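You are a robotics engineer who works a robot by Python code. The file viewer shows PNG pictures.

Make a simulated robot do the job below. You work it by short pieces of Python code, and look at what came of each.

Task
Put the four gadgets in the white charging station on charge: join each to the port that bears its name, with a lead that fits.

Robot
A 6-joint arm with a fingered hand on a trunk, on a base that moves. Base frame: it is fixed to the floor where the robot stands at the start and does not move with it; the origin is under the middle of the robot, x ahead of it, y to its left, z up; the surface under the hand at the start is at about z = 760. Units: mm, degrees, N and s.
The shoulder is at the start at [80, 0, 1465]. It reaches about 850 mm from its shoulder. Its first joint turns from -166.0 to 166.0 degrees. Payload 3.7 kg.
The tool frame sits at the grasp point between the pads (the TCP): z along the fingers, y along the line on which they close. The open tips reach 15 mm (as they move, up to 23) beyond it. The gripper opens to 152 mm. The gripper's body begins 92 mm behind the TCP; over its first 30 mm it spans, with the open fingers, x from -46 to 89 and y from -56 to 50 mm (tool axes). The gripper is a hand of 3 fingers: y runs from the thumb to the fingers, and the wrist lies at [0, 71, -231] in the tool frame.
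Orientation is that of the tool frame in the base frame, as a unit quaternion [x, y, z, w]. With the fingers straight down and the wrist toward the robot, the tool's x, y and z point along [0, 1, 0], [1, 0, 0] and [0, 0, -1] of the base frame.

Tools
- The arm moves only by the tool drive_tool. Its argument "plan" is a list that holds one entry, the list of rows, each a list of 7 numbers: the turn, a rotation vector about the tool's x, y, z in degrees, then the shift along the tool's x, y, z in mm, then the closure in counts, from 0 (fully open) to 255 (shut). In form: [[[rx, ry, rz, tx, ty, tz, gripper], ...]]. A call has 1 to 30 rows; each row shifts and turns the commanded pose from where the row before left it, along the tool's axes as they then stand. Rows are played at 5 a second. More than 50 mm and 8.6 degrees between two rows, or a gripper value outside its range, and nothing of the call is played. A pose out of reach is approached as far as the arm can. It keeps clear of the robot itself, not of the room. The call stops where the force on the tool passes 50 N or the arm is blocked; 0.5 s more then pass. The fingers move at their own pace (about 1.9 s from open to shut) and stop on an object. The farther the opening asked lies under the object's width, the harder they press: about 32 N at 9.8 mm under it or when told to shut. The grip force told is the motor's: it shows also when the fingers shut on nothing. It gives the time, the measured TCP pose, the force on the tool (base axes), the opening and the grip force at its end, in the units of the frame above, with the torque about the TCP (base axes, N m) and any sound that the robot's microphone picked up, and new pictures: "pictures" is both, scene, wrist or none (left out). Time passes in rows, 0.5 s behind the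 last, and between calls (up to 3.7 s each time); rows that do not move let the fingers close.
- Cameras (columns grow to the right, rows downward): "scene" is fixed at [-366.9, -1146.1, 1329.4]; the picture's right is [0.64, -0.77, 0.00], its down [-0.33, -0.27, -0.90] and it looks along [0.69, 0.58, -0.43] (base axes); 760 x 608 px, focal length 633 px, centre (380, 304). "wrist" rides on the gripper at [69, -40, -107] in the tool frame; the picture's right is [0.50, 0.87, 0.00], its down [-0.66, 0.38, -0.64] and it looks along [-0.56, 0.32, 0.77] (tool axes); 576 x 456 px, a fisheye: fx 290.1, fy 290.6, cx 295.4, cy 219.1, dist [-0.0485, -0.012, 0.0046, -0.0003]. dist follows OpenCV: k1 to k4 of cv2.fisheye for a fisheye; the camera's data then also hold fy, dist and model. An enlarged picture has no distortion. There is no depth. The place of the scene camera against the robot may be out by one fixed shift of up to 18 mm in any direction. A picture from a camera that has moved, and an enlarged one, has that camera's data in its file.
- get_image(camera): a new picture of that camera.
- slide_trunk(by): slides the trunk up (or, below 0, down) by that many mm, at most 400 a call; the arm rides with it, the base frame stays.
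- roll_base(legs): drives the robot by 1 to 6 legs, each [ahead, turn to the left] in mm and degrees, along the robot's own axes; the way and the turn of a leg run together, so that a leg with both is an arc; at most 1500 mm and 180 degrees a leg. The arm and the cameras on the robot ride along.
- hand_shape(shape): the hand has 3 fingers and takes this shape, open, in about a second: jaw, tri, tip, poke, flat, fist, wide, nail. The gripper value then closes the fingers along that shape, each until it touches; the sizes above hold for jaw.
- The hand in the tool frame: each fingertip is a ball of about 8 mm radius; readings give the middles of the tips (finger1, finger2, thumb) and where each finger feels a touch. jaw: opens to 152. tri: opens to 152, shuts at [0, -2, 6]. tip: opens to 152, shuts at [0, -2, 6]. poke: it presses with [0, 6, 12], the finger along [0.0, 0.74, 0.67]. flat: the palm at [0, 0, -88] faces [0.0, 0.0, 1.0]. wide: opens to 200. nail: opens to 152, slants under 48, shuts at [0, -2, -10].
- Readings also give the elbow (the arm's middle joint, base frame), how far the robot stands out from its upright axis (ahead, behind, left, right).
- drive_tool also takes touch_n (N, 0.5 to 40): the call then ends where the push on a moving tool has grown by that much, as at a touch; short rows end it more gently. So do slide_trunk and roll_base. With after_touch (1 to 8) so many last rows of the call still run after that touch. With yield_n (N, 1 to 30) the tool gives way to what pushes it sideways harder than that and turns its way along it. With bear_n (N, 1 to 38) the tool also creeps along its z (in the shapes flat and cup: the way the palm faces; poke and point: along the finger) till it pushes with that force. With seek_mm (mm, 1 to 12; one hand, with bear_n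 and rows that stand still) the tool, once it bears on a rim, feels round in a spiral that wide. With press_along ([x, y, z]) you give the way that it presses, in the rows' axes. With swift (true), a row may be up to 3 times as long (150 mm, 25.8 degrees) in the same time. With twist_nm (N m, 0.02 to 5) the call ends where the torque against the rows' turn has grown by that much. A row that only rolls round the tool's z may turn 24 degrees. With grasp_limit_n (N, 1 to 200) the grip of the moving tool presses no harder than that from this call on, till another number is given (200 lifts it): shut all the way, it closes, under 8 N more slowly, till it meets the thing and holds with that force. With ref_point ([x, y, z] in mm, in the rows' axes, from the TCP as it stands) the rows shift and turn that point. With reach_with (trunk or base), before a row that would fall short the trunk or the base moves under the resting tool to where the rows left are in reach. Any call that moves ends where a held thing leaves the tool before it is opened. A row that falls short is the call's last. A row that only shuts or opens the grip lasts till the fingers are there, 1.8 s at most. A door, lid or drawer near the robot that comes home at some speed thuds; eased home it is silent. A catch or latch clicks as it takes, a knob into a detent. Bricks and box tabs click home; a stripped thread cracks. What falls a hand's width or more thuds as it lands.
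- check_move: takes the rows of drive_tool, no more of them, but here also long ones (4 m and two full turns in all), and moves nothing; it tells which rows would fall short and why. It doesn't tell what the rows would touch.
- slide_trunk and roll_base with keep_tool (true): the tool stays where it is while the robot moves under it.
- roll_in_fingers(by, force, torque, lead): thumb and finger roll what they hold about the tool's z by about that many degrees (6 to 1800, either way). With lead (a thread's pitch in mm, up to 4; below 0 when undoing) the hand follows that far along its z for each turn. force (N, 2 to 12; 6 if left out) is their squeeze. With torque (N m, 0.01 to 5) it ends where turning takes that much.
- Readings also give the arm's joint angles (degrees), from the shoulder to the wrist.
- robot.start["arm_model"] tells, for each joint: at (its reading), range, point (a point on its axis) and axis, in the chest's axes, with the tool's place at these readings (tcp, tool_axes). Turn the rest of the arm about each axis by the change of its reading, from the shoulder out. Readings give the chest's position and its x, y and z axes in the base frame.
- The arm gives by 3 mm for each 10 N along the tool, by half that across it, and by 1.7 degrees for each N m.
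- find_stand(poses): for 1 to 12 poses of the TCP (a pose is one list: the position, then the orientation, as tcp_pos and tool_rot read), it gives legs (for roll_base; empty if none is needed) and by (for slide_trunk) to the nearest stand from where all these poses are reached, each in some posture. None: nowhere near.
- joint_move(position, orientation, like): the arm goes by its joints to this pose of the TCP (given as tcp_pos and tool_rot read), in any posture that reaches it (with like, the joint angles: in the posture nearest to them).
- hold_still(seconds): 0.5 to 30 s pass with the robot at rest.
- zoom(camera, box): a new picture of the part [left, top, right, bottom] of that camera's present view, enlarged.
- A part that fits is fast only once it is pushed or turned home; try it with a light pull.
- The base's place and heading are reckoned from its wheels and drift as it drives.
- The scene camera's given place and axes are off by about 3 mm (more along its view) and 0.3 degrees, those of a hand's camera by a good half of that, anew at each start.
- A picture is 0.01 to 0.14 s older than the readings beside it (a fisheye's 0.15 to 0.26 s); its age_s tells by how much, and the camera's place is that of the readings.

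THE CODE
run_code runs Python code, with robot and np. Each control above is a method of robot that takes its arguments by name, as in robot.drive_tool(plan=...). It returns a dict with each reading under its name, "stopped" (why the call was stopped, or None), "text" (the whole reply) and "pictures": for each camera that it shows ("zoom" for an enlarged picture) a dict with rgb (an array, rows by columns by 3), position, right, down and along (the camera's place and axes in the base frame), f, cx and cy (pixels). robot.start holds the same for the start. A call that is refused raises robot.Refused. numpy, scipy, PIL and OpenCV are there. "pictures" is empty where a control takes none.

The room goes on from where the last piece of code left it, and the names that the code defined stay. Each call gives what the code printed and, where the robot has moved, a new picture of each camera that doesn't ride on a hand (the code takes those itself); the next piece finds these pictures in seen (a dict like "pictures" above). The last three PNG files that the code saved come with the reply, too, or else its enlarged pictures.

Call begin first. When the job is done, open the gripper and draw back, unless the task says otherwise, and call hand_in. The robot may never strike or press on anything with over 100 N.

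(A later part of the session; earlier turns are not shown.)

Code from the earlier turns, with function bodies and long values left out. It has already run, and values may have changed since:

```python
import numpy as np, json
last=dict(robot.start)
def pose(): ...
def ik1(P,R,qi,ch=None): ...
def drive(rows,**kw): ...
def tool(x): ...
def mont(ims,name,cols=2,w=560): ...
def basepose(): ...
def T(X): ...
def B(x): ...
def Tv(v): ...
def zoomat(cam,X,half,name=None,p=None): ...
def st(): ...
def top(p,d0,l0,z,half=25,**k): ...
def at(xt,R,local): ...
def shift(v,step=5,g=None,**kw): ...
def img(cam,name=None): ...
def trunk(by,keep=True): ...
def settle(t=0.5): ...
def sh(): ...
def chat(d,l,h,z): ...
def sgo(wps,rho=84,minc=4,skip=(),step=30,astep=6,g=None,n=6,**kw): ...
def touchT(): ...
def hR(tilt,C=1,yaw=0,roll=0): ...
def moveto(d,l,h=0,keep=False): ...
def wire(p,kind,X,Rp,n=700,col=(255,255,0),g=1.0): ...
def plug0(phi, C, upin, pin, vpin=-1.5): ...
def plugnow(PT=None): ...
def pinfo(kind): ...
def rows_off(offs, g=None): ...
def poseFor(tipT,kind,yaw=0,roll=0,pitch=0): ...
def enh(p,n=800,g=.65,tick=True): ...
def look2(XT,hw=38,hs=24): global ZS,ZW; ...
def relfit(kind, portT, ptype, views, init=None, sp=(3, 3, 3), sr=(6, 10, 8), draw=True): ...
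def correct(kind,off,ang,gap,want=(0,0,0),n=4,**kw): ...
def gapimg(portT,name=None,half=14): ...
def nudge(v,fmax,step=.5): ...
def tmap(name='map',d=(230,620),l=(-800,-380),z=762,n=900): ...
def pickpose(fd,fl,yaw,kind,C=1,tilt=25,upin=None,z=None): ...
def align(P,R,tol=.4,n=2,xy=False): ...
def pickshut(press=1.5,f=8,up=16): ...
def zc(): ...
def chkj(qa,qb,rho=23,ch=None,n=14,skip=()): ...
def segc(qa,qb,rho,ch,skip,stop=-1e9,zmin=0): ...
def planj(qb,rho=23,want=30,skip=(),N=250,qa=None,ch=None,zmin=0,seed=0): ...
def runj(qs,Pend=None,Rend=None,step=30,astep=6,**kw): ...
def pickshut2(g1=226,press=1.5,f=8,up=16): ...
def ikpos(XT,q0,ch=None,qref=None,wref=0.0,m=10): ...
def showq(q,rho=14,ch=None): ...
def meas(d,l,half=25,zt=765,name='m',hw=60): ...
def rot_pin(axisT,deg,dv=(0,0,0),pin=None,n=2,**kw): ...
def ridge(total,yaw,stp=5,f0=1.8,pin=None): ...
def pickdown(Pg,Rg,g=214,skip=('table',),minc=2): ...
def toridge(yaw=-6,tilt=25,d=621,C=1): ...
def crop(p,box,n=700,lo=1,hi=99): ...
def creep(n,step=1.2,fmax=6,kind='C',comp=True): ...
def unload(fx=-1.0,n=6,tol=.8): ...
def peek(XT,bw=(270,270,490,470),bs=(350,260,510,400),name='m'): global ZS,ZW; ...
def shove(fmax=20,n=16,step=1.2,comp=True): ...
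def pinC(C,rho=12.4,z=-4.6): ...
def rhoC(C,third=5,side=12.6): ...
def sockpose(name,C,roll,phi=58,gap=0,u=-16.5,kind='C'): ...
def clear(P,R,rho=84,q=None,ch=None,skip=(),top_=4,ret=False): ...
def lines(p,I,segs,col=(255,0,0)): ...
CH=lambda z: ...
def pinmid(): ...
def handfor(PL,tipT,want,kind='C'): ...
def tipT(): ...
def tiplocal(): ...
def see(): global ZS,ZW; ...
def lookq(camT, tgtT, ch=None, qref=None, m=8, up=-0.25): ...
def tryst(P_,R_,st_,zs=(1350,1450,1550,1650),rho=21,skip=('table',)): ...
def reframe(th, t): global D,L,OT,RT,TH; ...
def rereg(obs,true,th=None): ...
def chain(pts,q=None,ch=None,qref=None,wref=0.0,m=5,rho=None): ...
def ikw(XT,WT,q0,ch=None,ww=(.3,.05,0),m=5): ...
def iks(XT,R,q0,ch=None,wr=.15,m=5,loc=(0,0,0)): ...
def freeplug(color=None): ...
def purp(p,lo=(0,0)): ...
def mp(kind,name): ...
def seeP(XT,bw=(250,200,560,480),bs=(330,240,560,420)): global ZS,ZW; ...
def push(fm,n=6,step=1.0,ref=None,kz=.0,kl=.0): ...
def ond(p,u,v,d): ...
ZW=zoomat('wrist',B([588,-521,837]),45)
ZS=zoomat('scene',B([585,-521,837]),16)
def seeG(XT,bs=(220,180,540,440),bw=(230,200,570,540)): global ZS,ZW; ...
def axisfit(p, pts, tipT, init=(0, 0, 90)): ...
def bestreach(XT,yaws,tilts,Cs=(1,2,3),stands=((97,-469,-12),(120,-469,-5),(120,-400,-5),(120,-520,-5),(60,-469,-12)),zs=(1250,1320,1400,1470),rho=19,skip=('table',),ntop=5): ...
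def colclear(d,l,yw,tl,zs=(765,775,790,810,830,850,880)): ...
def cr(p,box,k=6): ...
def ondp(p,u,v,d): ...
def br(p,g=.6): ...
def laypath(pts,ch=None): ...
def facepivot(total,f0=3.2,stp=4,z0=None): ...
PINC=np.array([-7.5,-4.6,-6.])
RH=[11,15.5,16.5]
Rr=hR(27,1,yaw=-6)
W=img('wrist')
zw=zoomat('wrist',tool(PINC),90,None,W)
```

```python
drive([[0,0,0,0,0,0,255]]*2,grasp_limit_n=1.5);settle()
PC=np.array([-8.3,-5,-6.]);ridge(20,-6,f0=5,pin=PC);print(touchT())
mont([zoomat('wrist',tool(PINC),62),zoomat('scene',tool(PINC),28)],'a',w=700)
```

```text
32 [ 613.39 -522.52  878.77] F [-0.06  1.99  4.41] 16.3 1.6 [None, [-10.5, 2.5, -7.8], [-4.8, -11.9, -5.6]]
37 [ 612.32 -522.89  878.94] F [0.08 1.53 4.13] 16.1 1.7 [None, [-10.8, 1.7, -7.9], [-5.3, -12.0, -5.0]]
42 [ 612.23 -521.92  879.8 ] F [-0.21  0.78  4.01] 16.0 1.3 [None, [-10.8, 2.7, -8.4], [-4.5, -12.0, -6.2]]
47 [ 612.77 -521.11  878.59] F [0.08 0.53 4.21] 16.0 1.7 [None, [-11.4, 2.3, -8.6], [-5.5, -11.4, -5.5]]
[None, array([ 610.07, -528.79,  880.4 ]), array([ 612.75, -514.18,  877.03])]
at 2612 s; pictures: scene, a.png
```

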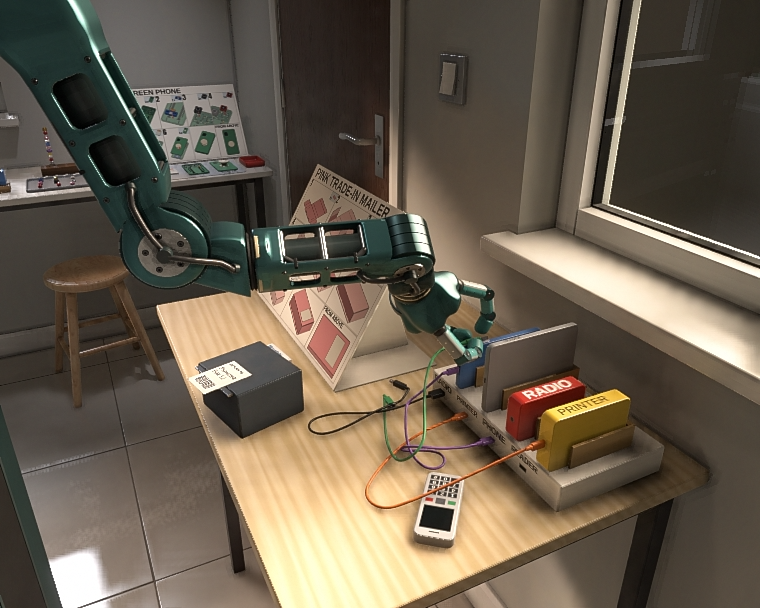

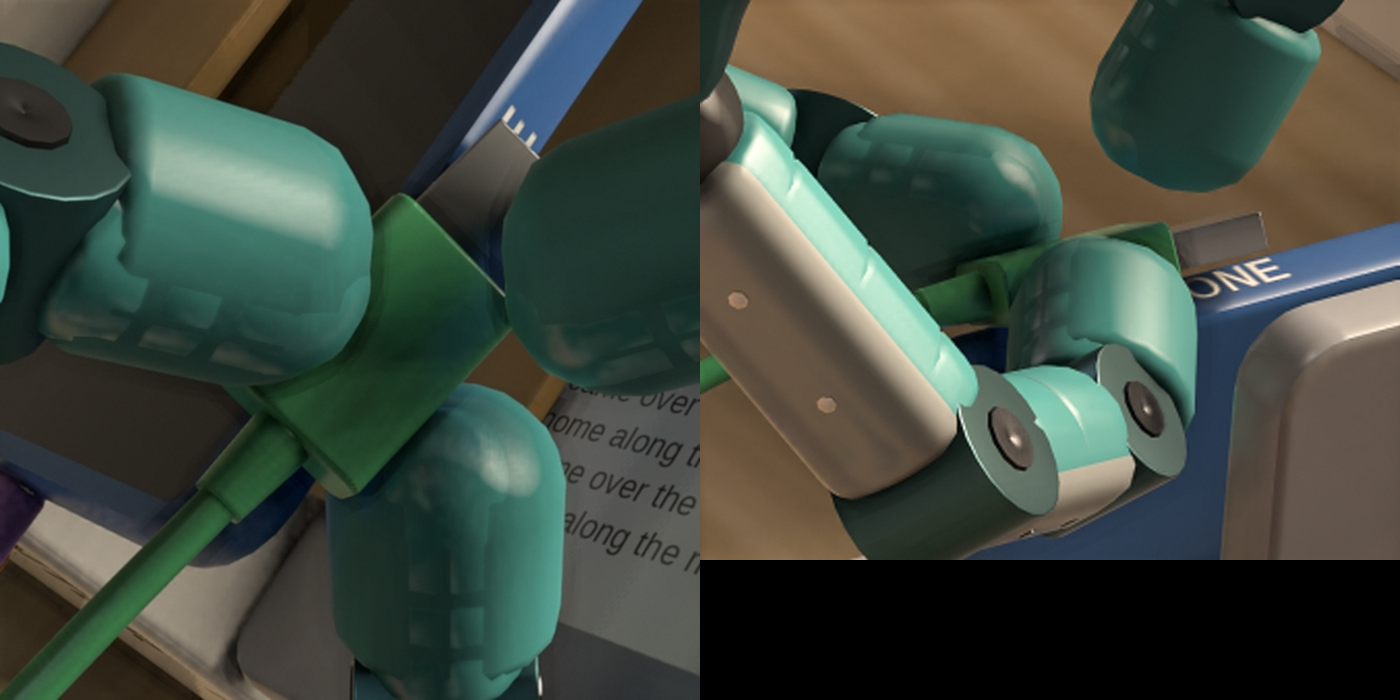

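```python
drive([[0,0,0,0,0,0,255]]*2,grasp_limit_n=3.5);shift([0,0,3.5],step=1.2);shift([1.5,-3.2,0],step=1.2);shift([0,0,-5],step=.6,touch_n=1.5);settle();print(T(tool(PINC)),Tv(last['mean force']))
nudge([0,0,-.8],8);drive([[0,0,0,0,0,0,255]]*2,grasp_limit_n=1.5);settle()
ridge(15,-6,f0=4.5,pin=PC);print(touchT())
mont([zoomat('wrist',tool(PINC),62),zoomat('scene',tool(PINC),28)],'a',w=700)
```

```text
STOP: stopped in row 4: the force on the tool changed by as much as was asked; the commanded pose now lies on the row's line, as far along as the tool got []
[ 612.77 -524.97  879.61] [-0.44  0.95  1.82]
[ 624.08 -525.87  883.1 ] F [0.11 2.12 1.99] w 15.1 gf 3.4 [None, array([ 611.99, -531.89,  881.56]), array([ 612.86, -516.19,  879.61])] None [] []
52 [ 613.89 -525.36  880.42] F [0.09 2.38 4.61] 15.3 1.8 [None, [-11.1, 2.0, -7.0], [-4.8, -13.4, -7.0]]
57 [ 614.09 -523.25  880.08] F [0.43 1.21 4.94] 15.4 1.2 [None, [-11.6, 1.5, -7.3], [-5.2, -11.3, -6.9]]
62 [ 613.89 -523.75  881.04] F [0.65 0.84 3.97] 15.3 1.8 [None, [-10.6, 2.4, -6.8], [-5.3, -13.1, -8.4]]
[None, array([ 612.76, -531.29,  882.12]), array([ 611.6 , -514.99,  880.12])]
at 2622 s; pictures: scene, a.png
```

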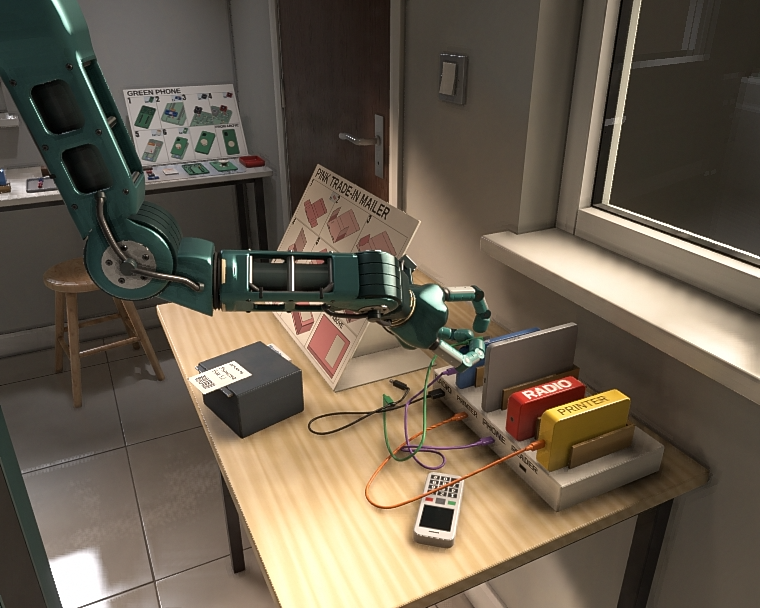

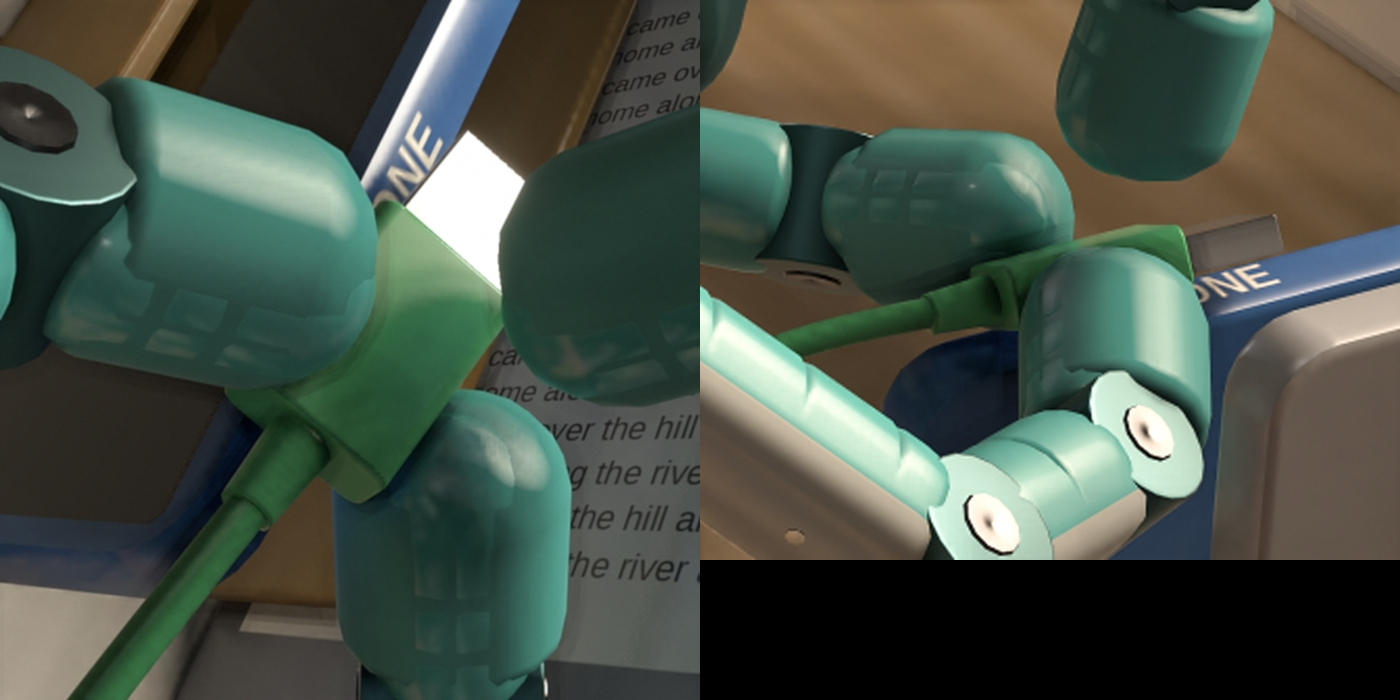

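```python
PINC=np.array([-7.8,-5,-7.5]);PLG=plug0(62,1,-16,PINC,1.5);pinfo('A')
X,Rp=plugnow();look2(T(X+Rp@[-5,0,0]),hw=58,hs=24)
```

```text
tip [ 640.22 -526.38  879.86] yaw,pitch,roll [-6.13  0.04  0.14]
at 2622 s; pictures: zw.png, zs.png
```

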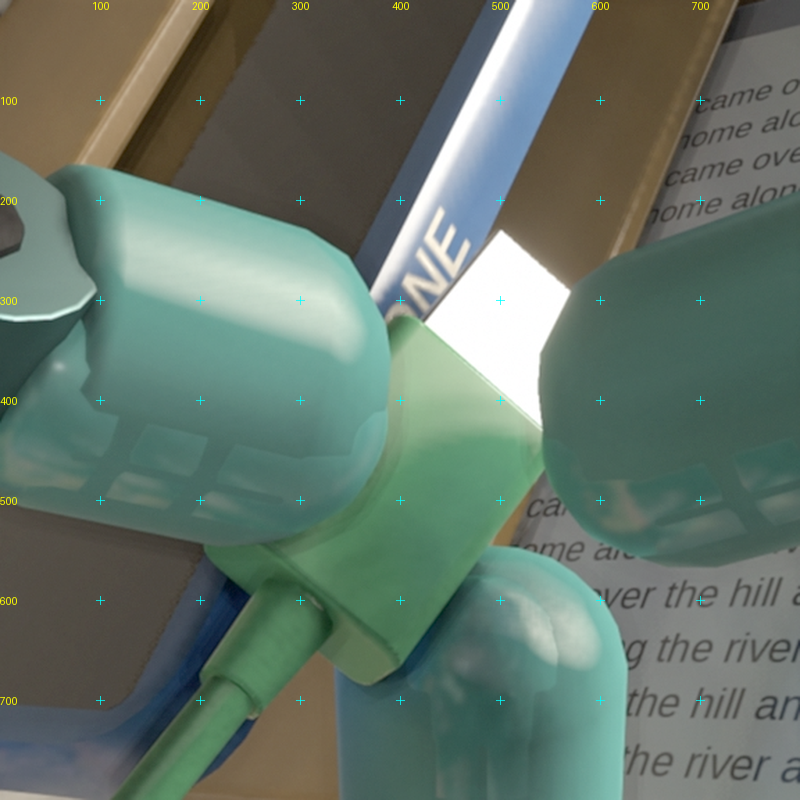

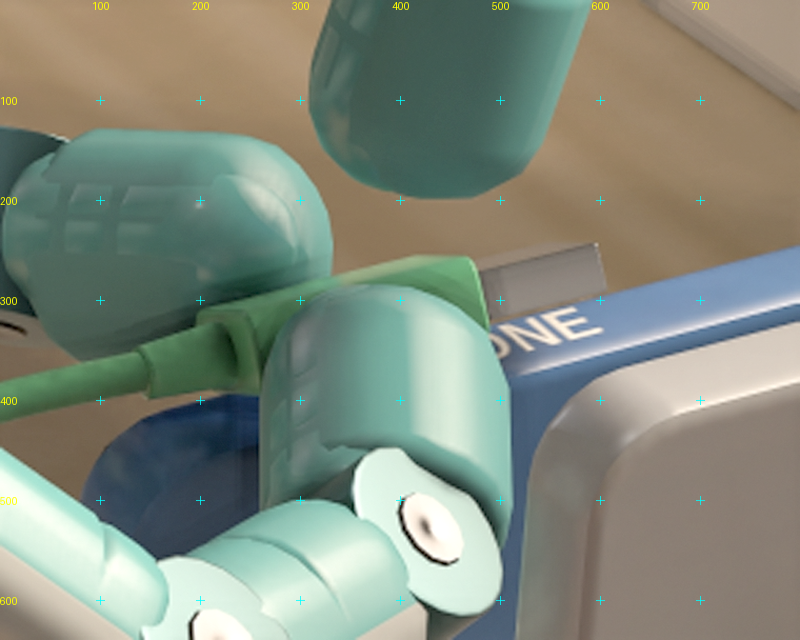

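```python
drive([[0,0,0,0,0,0,255]]*2,grasp_limit_n=1);settle()
for i in range(8):
    F=Tv(last['mean force']);F=nudge([0,np.clip((F[1]-1.0)*.2,-.3,.3),-.8],12,step=.4)
    if F[2]>8: break
settle(2);sh()
X,Rp=plugnow();look2(T(X+Rp@[-5,0,0]),hw=58,hs=24)
```

```text
[ 623.32 -524.94  885.9 ] F [0.49 0.74 4.38] w 15.5 gf 1.0 [None, array([ 611.22, -530.97,  881.92]), array([ 612.19, -516.27,  881.03])] None [] []
[ 623.76 -524.88  884.5 ] F [0.07 0.92 5.62] w 15.6 gf 0.6 [None, array([ 611.7 , -530.85,  879.96]), array([ 612.01, -515.62,  879.66])] None [] []
[ 623.9  -524.91  884.5 ] F [0.07 0.8  5.51] w 15.6 gf 0.5 [None, array([ 612.04, -531.4 ,  880.66]), array([ 613.36, -515.61,  879.57])] None [] []
[ 623.9  -524.91  884.3 ] F [0.06 1.38 6.13] w 15.6 gf 1.0 [None, array([ 610.85, -530.95,  879.96]), array([ 613.38, -516.51,  878.92])] None [] []
[ 622.46 -525.29  880.  ] F [-0.02  0.42  3.31] w 15.7 gf 1.4 [None, array([ 609.97, -532.51,  876.18]), array([ 610.75, -515.95,  877.34])] None [] []
[ 622.38 -524.98  879.6 ] F [ 0.45 -0.02  2.49] w 15.6 gf 1.0 [None, array([ 610.71, -531.72,  876.58]), array([ 610.26, -516.39,  877.21])] None [] []
[ 623.63 -525.22  880.2 ] F [0.52 0.31 2.72] w 15.6 gf 1.1 [None, array([ 611.32, -531.71,  877.42]), array([ 611.01, -516.01,  877.62])] None [] []
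[ 623.91 -525.63  878.7 ] F [0.36 0.06 3.36] w 15.6 gf 1.1 [None, array([ 612.03, -532.35,  875.92]), array([ 612.16, -515.4 ,  875.53])] None [] []
T [ 623.91 -525.63  878.7 ] F [0.38 0.06 3.34] w 15.6 gf 1.5 tips [[13.3, 7.5, -11.4], [-14.9, 7.8, -10.2], [0.0, -16.1, -10.2]] touch [None, [-11.1, 2.3, -8.3], [-2.7, -11.0, -10.7]]
at 2635 s; pictures: scene, zw.png, zs.png
```

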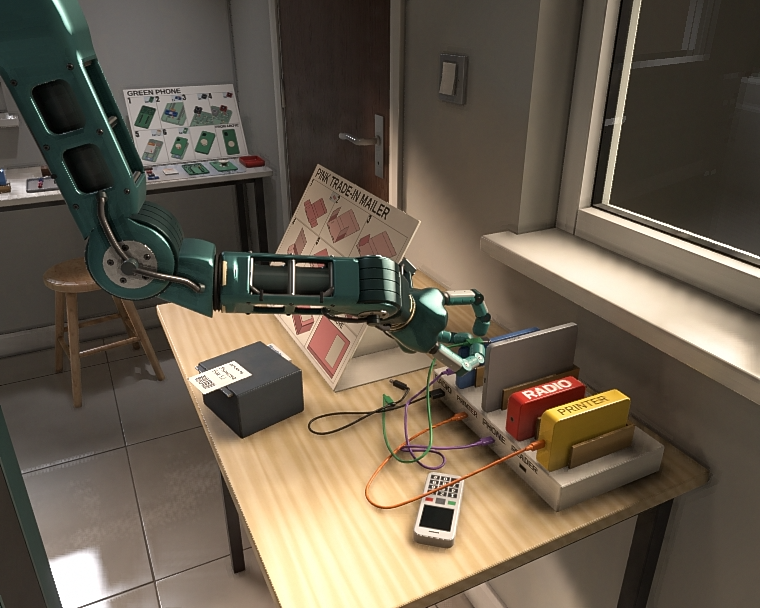

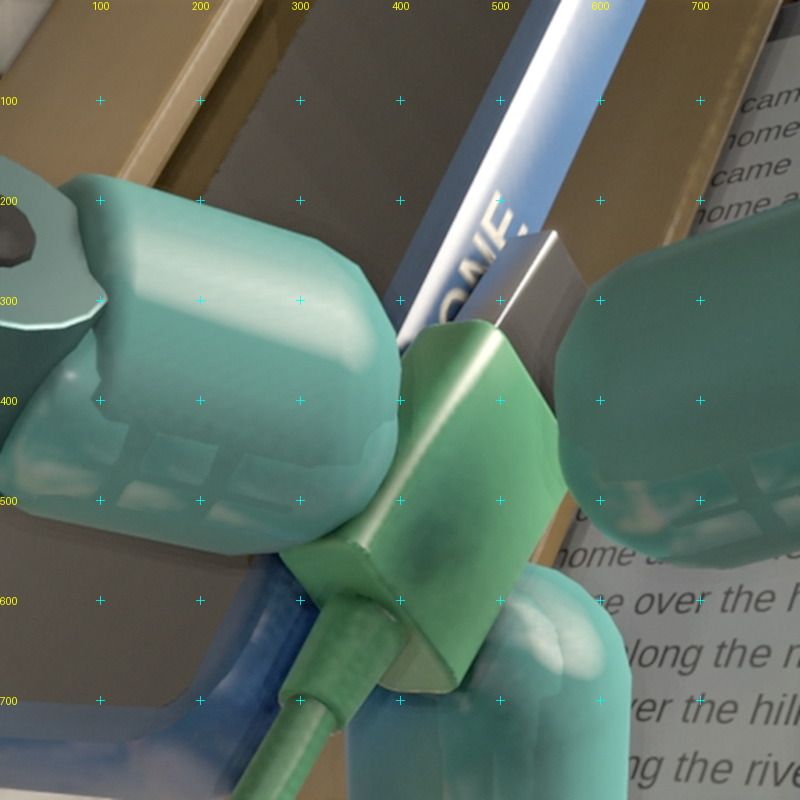

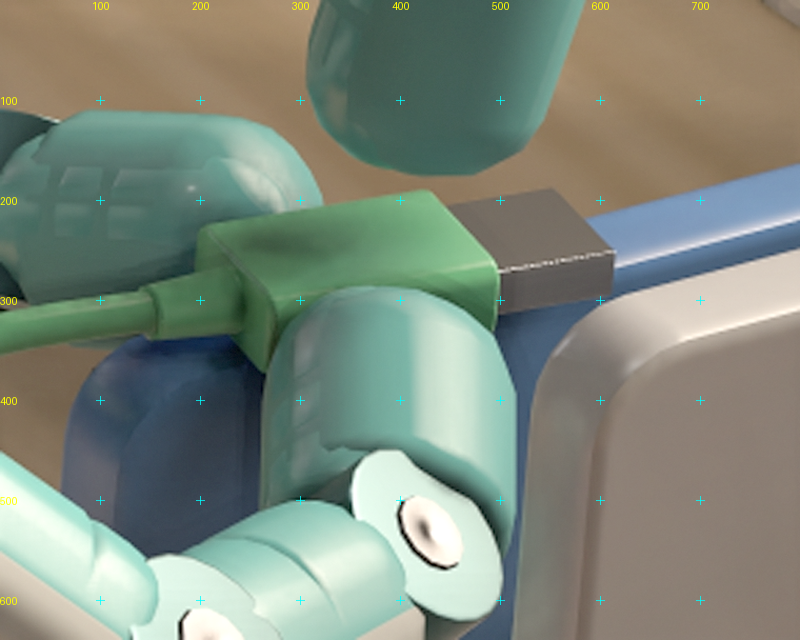

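```python
vw=(ZW,{},{'tip_tl':(555,231),'tip_bl':(510,238),'sb_tl':(497,323),'br_tl':(365,545),'br_tr':(457,682),'br_br':(383,689),'relief':(308,710)})
vs=(ZS,{},{'tip_tl':(553,189),'tip_tr':(614,250),'tip_br':(614,290),'sb_tr':(500,271),'bf_tl':(425,192),'br_tl':(208,226),'relief':(148,312)})
PLG,off,ang=relfit('A',T(X),'A',[vw,vs],sr=(15,10,8));print(PLG[0]);X,Rp=plugnow();print(T(X),[Rp.T@(B(t)-X) for t in touchT()[1:]])
```

```text
tip-port [10.99 -2.94  4.71] yaw,pitch,roll [-8.63  0.13  0.26] maxres 3.5 camoff [array([ 1.43,  1.24, -1.59]), array([-0.55, -0.31, -0.41])]
[0.24 1.04 4.47]
[ 628.09 -526.87  877.24] [array([-15.3 ,  -7.41,  -2.08]), array([-17.78,   8.22,  -0.42])]
at 2635 s; pictures: m.png
```

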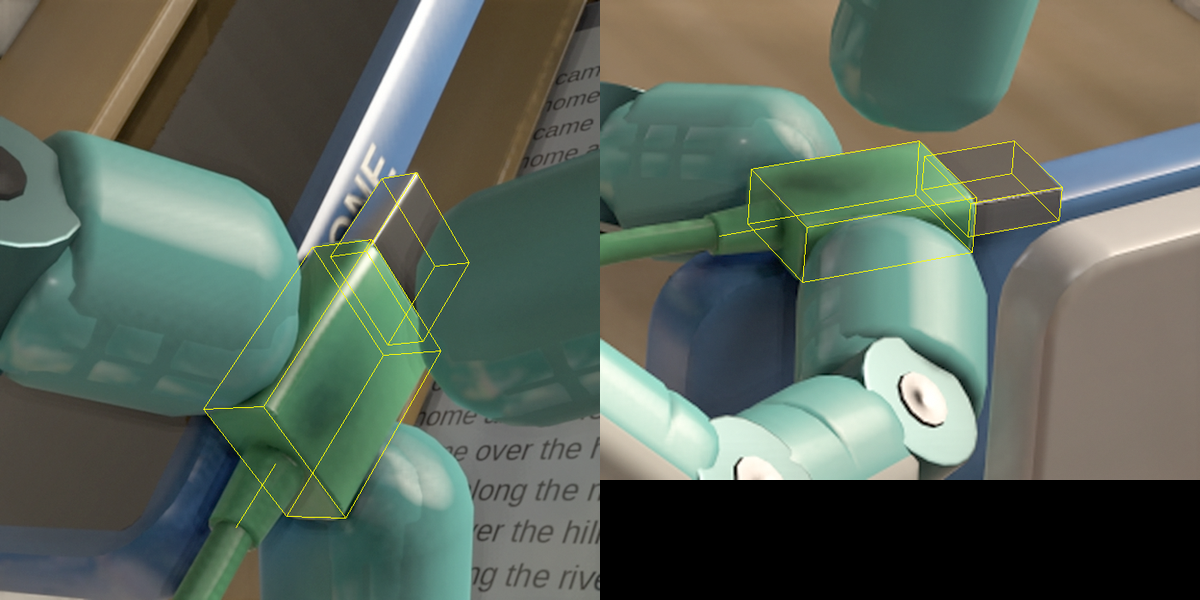

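```python
import inspect
from PIL import Image
a=robot.get_image(camera='scene')['pictures']['scene'];Image.fromarray(a['rgb']).save('s.png')
z=zoomat('scene',B([560,-590,820]),190);enh(z).save('z.png')
w=robot.get_image(camera='wrist')['pictures']['wrist'];Image.fromarray(w['rgb']).save('w.png')
st();pinfo('A');print(PLG)
```

```text
T [ 623.91 -525.63  878.7 ] zdir [ 0.88 -0.09 -0.47] ydir [ 0.14 -0.89  0.44] F [0.22 0.03 2.8 ] w 15.6 gf 1.5 q [4.6, 6.1, 0.0, 77.2, 47.6, -60.7, 14.5]
tip [ 639.96 -528.67  877.27] yaw,pitch,roll [-8.63  0.13  0.26]
(array([0.24, 1.04, 4.47]), array([[ 0.39,  0.52,  0.76],
       [ 0.27, -0.85,  0.44],
       [ 0.88,  0.04, -0.47]]))
at 2635 s; pictures: s.png, z.png, w.png
```

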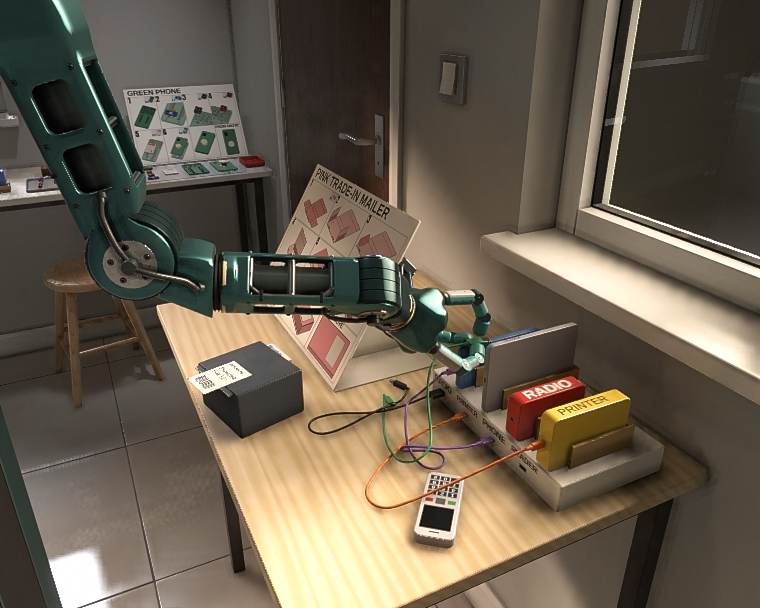

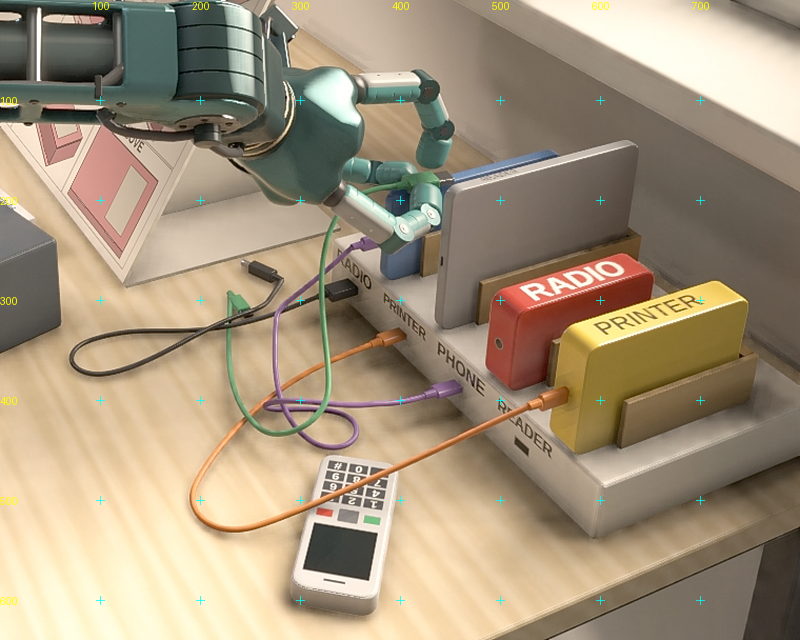

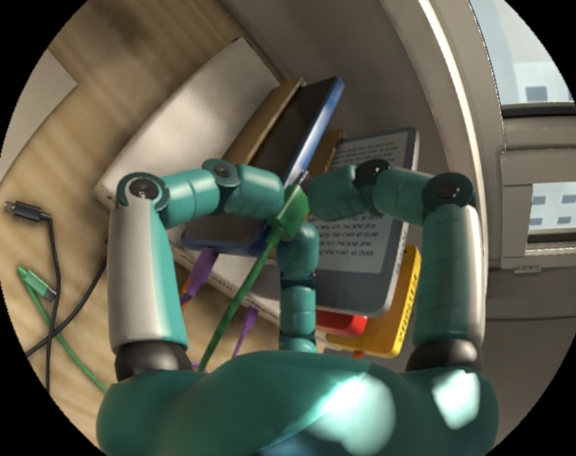

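```python
print(PLG,PINC,RH)
for pitch in (0,-7,-12,-17):
    P_,R_=handfor(PLG,[588,-688,777.5],(0,pitch,0),'A')
    print(pitch,T(P_),np.degrees(np.arccos(-R_[2,2])).round(1))
    for z in (1300,1340,1380,1420):
        ch=chat(*basepose(),z)
        q,e=ik1(P_,R_,np.array([30,20,0,60,42,-88,0.]),ch)
        print('  ',z,q.round(),round(e,1),clear(P_,R_,RH,q,ch))
```

```text
(array([0.24, 1.04, 4.47]), array([[ 0.39,  0.52,  0.76],
       [ 0.27, -0.85,  0.44],
       [ 0.88,  0.04, -0.47]])) [-7.8 -5.  -7.5] [11, 15.5, 16.5]
0 [ 571.68 -687.4   778.97] 61.9
   1300 [ 34.  17.   0.  67.  50. -90. -11.] 0.0 [(0.8, 'table', 'f3.0.1.0'), (1.1, 'handset', 'f3.2.0.3'), (11.3, 'station', 'f1.0.0.7'), (16.3, 'pO2', 'f1.1.0.7')]
   1340 [ 34.  20.   0.  53.  50. -83. -19.] 0.0 [(0.8, 'table', 'f3.0.1.0'), (1.1, 'handset', 'f3.2.0.3'), (11.3, 'station', 'f1.0.0.7'), (16.3, 'pO2', 'f1.1.0.7')]
   1380 [ 34.  28.   0.  27.  53. -72. -33.] 0.0 [(0.8, 'table', 'f3.0.1.0'), (1.1, 'handset', 'f3.2.0.3'), (11.3, 'station', 'f1.0.0.7'), (16.3, 'pO2', 'f1.1.0.7')]
   1420 [ 33.  32.   0.  13.  56. -64. -40.] 23.1 [(0.8, 'table', 'f3.0.1.0'), (1.1, 'handset', 'f3.2.0.3'), (11.3, 'station', 'f1.0.0.7'), (16.3, 'pO2', 'f1.1.0.7')]
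-7 [ 571.98 -687.4   780.94] 54.9
   1300 [ 32.  18.   0.  69.  45. -94.  -3.] 0.0 [(6.0, 'table', 'f3.0.1.0'), (8.3, 'station', 'f1.0.0.7'), (9.7, 'handset', 'f3.2.0.3'), (15.5, 'pO2', 'f1.1.0.7')]
   1340 [ 32.  21.   0.  57.  45. -87. -10.] 0.0 [(6.0, 'table', 'f3.0.1.0'), (8.3, 'station', 'f1.0.0.7'), (9.7, 'handset', 'f3.2.0.3'), (15.5, 'pO2', 'f1.1.0.7')]
   1380 [ 32.  26.   0.  38.  46. -77. -20.] 0.0 [(6.0, 'table', 'f3.0.1.0'), (8.3, 'station', 'f1.0.0.7'), (9.7, 'handset', 'f3.2.0.3'), (15.5, 'pO2', 'f1.1.0.7')]
   1420 [ 32.  34.   0.  13.  50. -65. -32.] 14.8 [(6.0, 'table', 'f3.0.1.0'), (8.3, 'station', 'f1.0.0.7'), (9.7, 'handset', 'f3.2.0.3'), (15.5, 'pO2', 'f1.1.0.7')]
-12 [ 572.35 -687.4   782.33] 49.9
   1300 [ 31.  20.   0.  70.  42. -98.   3.] 0.0 [(6.2, 'station', 'f1.0.0.7'), (9.7, 'table', 'f2.0.1.0'), (13.8, 'gRADIO', 'f1.0.1.0'), (13.9, 'gPRINTER', 'f1.0.1.0')]
   1340 [ 31.  22.   0.  58.  42. -90.  -4.] 0.0 [(6.2, 'station', 'f1.0.0.7'), (9.7, 'table', 'f2.0.1.0'), (13.8, 'gRADIO', 'f1.0.1.0'), (13.9, 'gPRINTER', 'f1.0.1.0')]
   1380 [ 31.  27.   0.  41.  42. -81. -13.] 0.0 [(6.2, 'station', 'f1.0.0.7'), (9.7, 'table', 'f2.0.1.0'), (13.8, 'gRADIO', 'f1.0.1.0'), (13.9, 'gPRINTER', 'f1.0.1.0')]
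   1420 [ 30.  36.   0.  13.  46. -66. -25.] 11.0 [(6.2, 'station', 'f1.0.0.7'), (9.7, 'table', 'f2.0.1.0'), (13.8, 'gRADIO', 'f1.0.1.0'), (13.9, 'gPRINTER', 'f1.0.1.0')]
-17 [ 572.83 -687.4   783.67] 44.9
   1300 [  29.   22.    0.   70.   40. -101.    7.] 0.0 [(4.3, 'station', 'f1.0.0.7'), (11.9, 'gRADIO', 'f1.0.1.0'), (12.0, 'gPRINTER', 'f1.0.1.0'), (13.2, 'table', 'f2.0.1.0')]
   1340 [ 29.  24.   0.  58.  39. -93.   1.] 0.0 [(4.3, 'station', 'f1.0.0.7'), (11.9, 'gRADIO', 'f1.0.1.0'), (12.0, 'gPRINTER', 'f1.0.1.0'), (13.2, 'table', 'f2.0.1.0')]
   1380 [ 29.  28.   0.  42.  39. -83.  -7.] 0.0 [(4.3, 'station', 'f1.0.0.7'), (11.9, 'gRADIO', 'f1.0.1.0'), (12.0, 'gPRINTER', 'f1.0.1.0'), (13.2, 'table', 'f2.0.1.0')]
   1420 [ 29.  37.   0.  13.  42. -68. -19.] 9.3 [(4.3, 'station', 'f1.0.0.7'), (11.9, 'gRADIO', 'f1.0.1.0'), (12.0, 'gPRINTER', 'f1.0.1.0'), (13.2, 'table', 'f2.0.1.0')]
at 2635 s; pictures: none, as the robot has not moved
```

```python
settle();sh()
X0_,Rp0_=plugnow()
ridge(-10,-6,stp=-5,f0=3.3)
P_,R_=pose()
PLG=(R_.T@(X0_-P_),R_.T@Rp0_)
pinfo('A')
drive([[0,0,0,0,0,0,255]]*3,grasp_limit_n=8);settle();sh()
look2([630,-527,877],hw=45,hs=22)
X,Rp=plugnow();mont([wire(ZW,'A',X,Rp,g=.7),wire(ZS,'A',X,Rp,g=.7)],'m',w=700)
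```

```text
T [ 623.91 -525.63  878.7 ] F [0.09 0.15 3.36] w 15.6 gf 1.3 tips [[13.3, 7.5, -11.4], [-14.9, 7.8, -10.2], [0.0, -16.1, -10.2]] touch [None, [-10.4, 2.5, -9.4], [-3.5, -10.9, -10.4]]
57 [ 611.68 -523.7   873.88] F [ 0.64 -0.03  2.51] 15.6 0.9 [None, [-11.3, 2.9, -9.6], [-3.7, -11.7, -10.2]]
52 [ 610.95 -524.12  873.3 ] F [ 0.54 -0.03  2.45] 15.7 1.0 [None, [-11.4, 3.3, -9.9], [-2.6, -11.0, -9.9]]
tip [ 639.96 -528.67  877.27] yaw,pitch,roll [-8.63  0.13  0.26]
T [ 622.41 -525.57  875.7 ] F [-0.08  0.24  1.72] w 13.7 gf 8.0 tips [[7.3, 3.9, -13.8], [-12.6, 7.7, -9.7], [0.0, -16.1, -10.2]] touch [None, [-9.4, 3.7, -10.3], [-2.3, -11.4, -10.0]]
at 2639 s; pictures: scene, zw.png, zs.png, m.png
```

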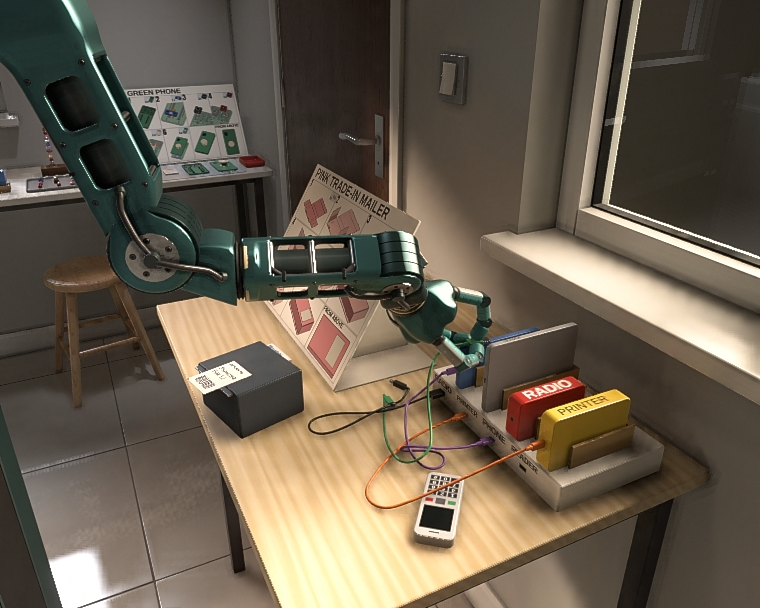

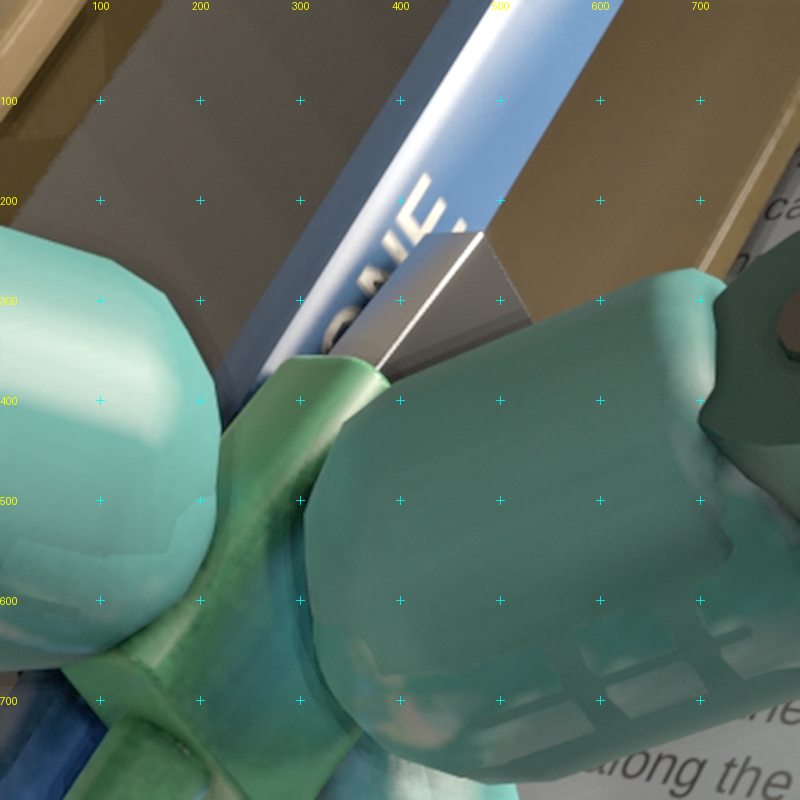

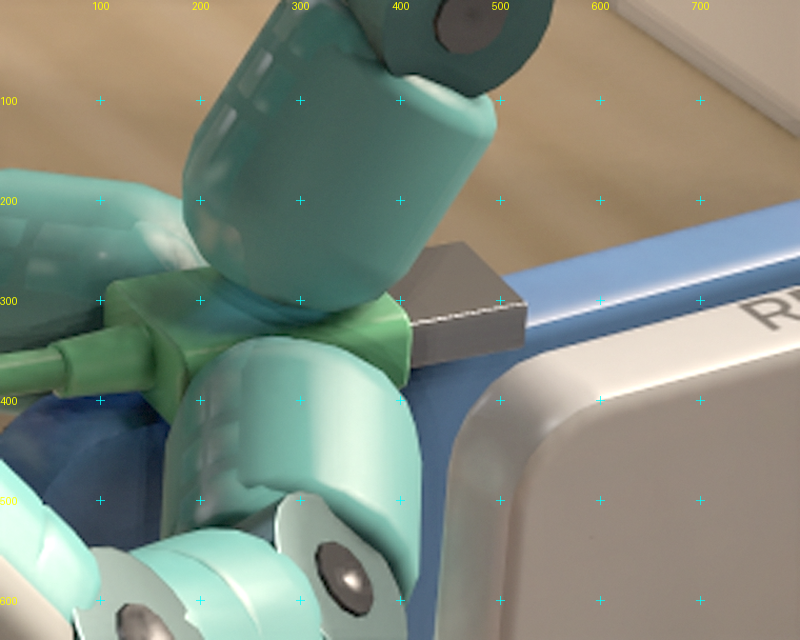

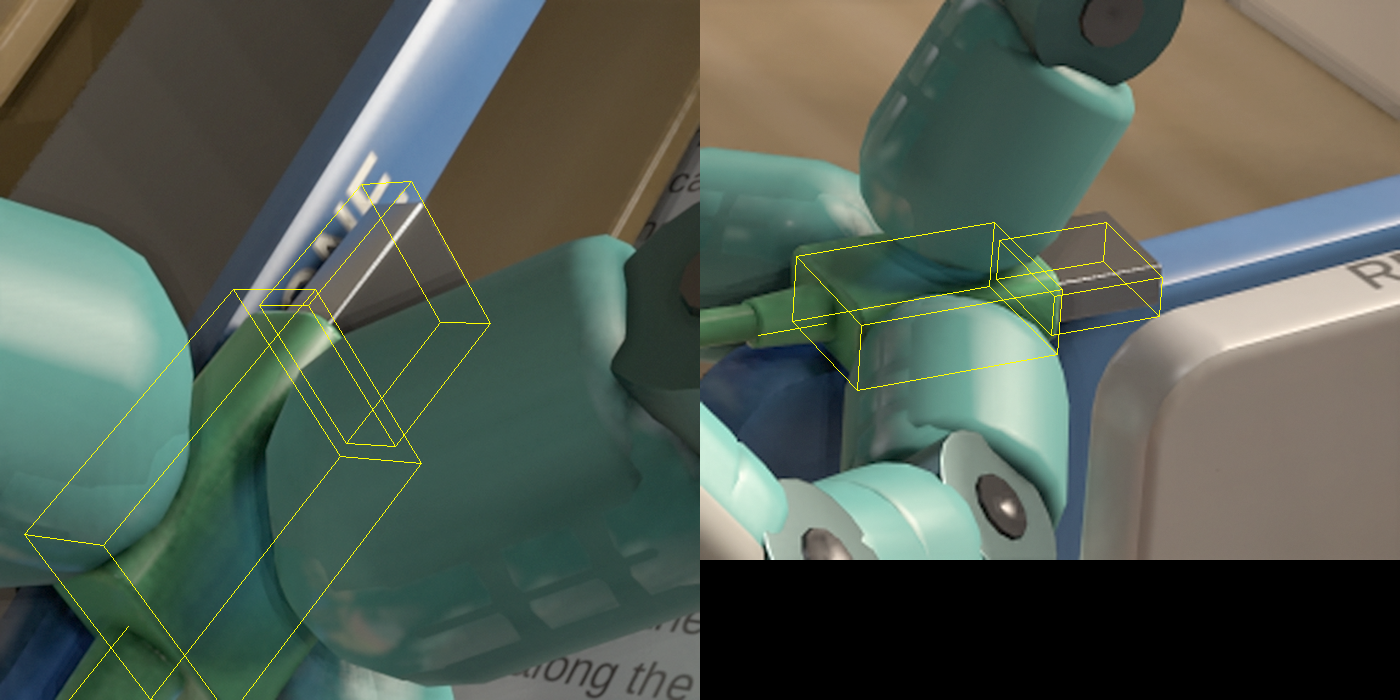

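```python
shift([0,0,18],step=2);settle();sh()
shift([-70,0,0],step=8);settle();sh()
X,Rp=plugnow();look2(T(X),hw=45,hs=22)
mont([wire(ZW,'A',X,Rp,g=.7),wire(ZS,'A',X,Rp,g=.7)],'m',w=700)
```

```text
T [ 624.65 -525.12  894.4 ] F [ 0.28  0.14 -0.03] w 13.3 gf 7.9 tips [[7.3, 3.9, -13.8], [-12.6, 7.7, -9.7], [0.0, -16.1, -10.2]] touch [None, [-10.5, 2.6, -9.1], [-2.7, -11.1, -10.0]]
T [ 552.9  -523.47  893.  ] F [-0.37 -0.08 -0.33] w 13.3 gf 8.1 tips [[7.3, 3.9, -13.8], [-12.6, 7.7, -9.7], [0.0, -16.1, -10.2]] touch [None, [-9.6, 2.5, -10.5], [-2.0, -10.9, -10.3]]
at 2645 s; pictures: scene, zw.png, zs.png, m.png
```

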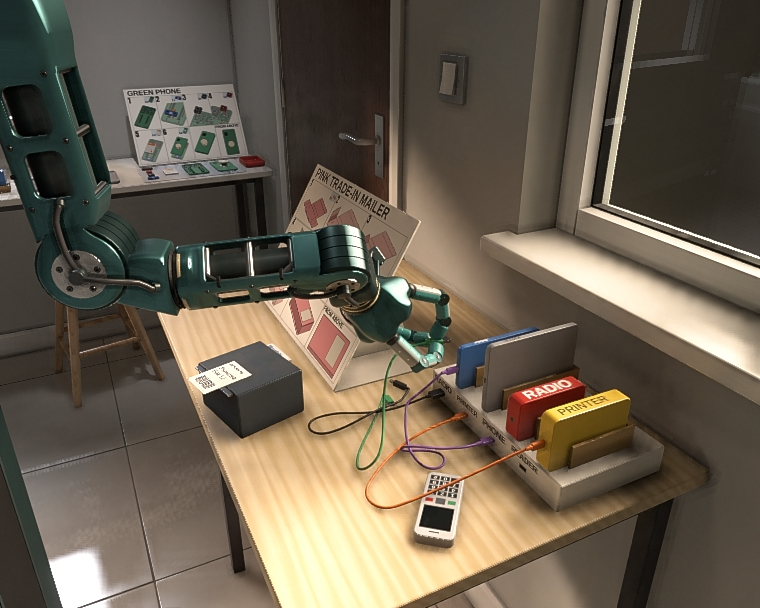

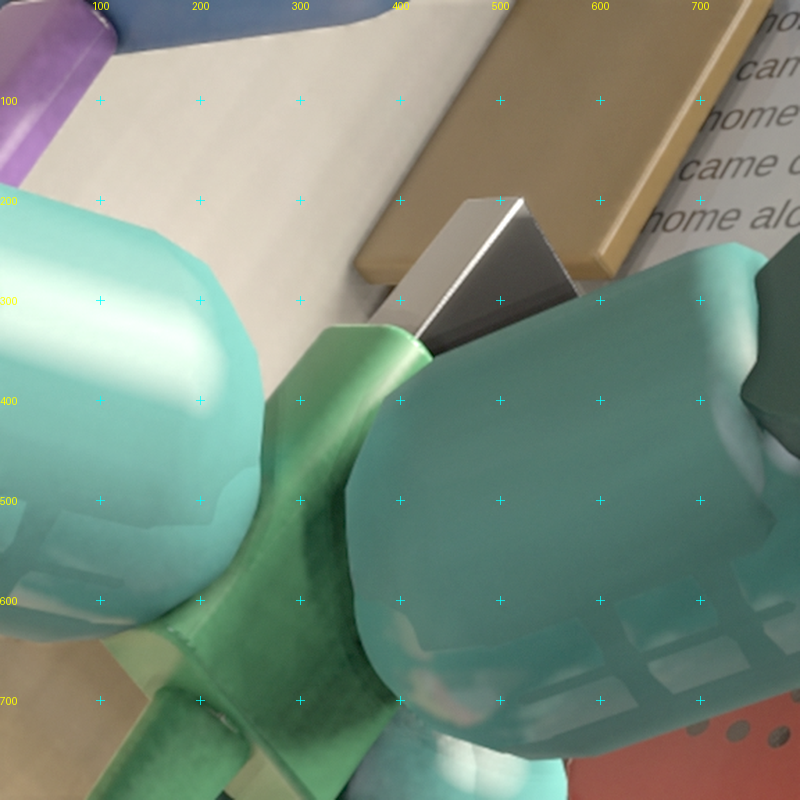

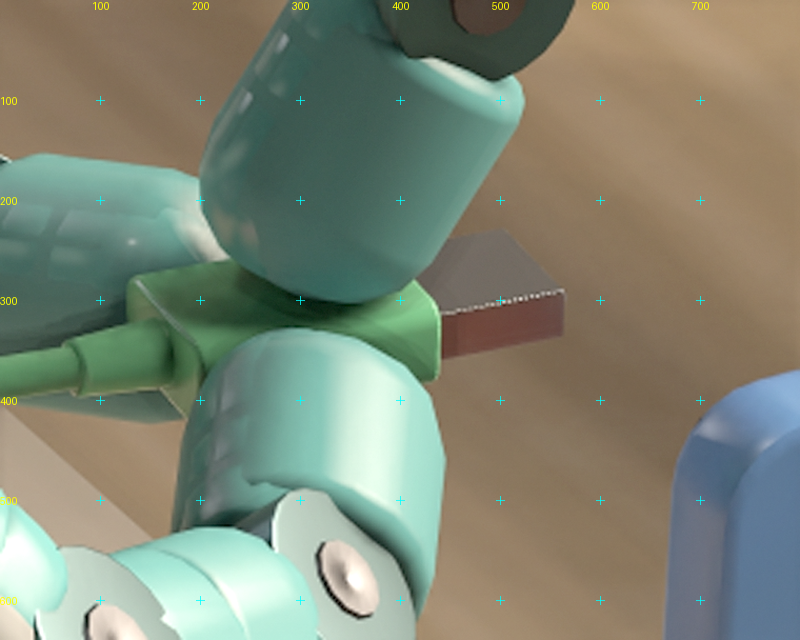

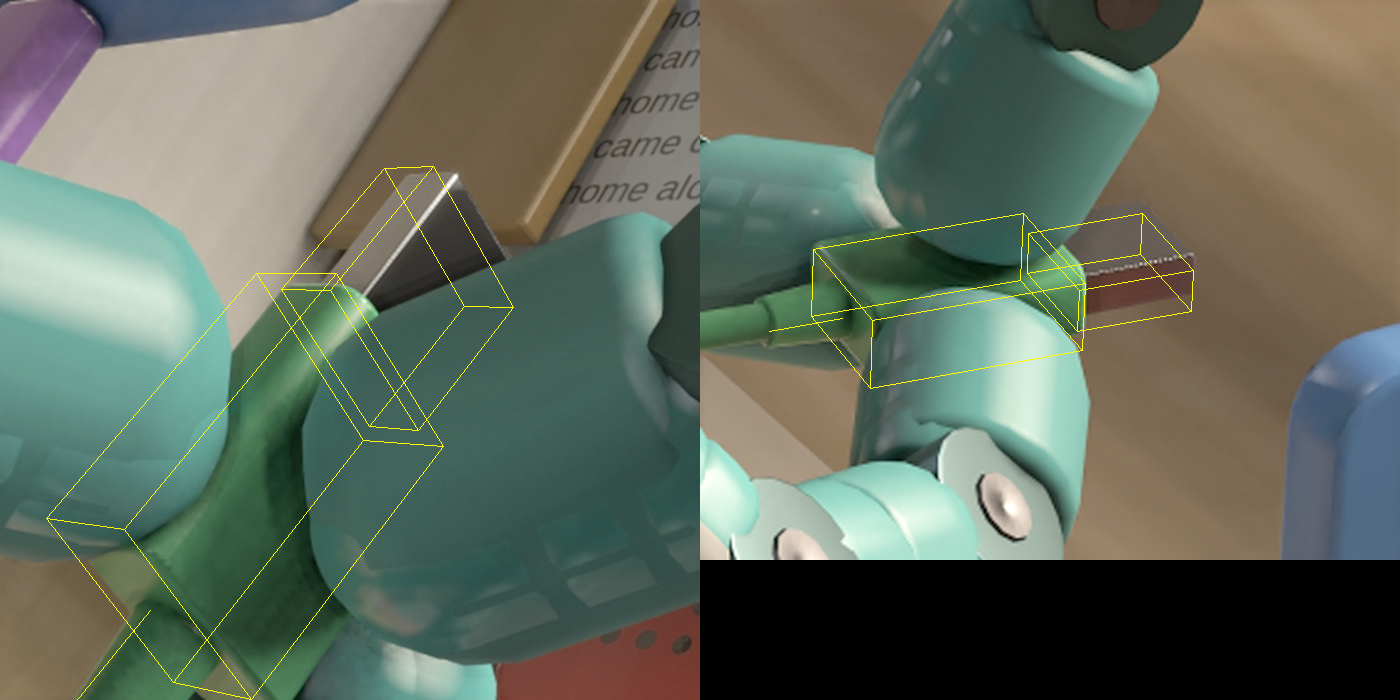

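```python
trunk(1340-last['chest position'][2]);settle()
P1,R1=handfor(PLG,[560,-600,880],(0,-2,0),'A')
P2,R2=handfor(PLG,[560,-630,830],(0,-2,0),'A')
sgo([(P1,R1),(P2,R2)],rho=RH,step=12,astep=3);settle();sh()
z=zoomat('scene',B([520,-620,810]),130);enh(z).save('z.png');img('wrist','w');
```

```text
trunk None 1341.4
worst ((31.1, 'gREADER', 'f1.0.1.0'), array([ 546.04, -575.14,  884.33])) ikerr 0.0 q [ 27.45   9.26   0.    87.1   42.82 -99.86   9.01]
T [ 542.55 -629.    828.7 ] F [ 0.16  0.05 -0.06] w 12.6 gf 8.2 tips [[7.4, 3.8, -13.7], [-12.6, 7.7, -9.7], [0.0, -16.1, -10.2]] touch [None, [-10.8, 3.3, -10.5], [-3.0, -10.8, -10.0]]
at 2650 s; pictures: scene, z.png, w.png
```

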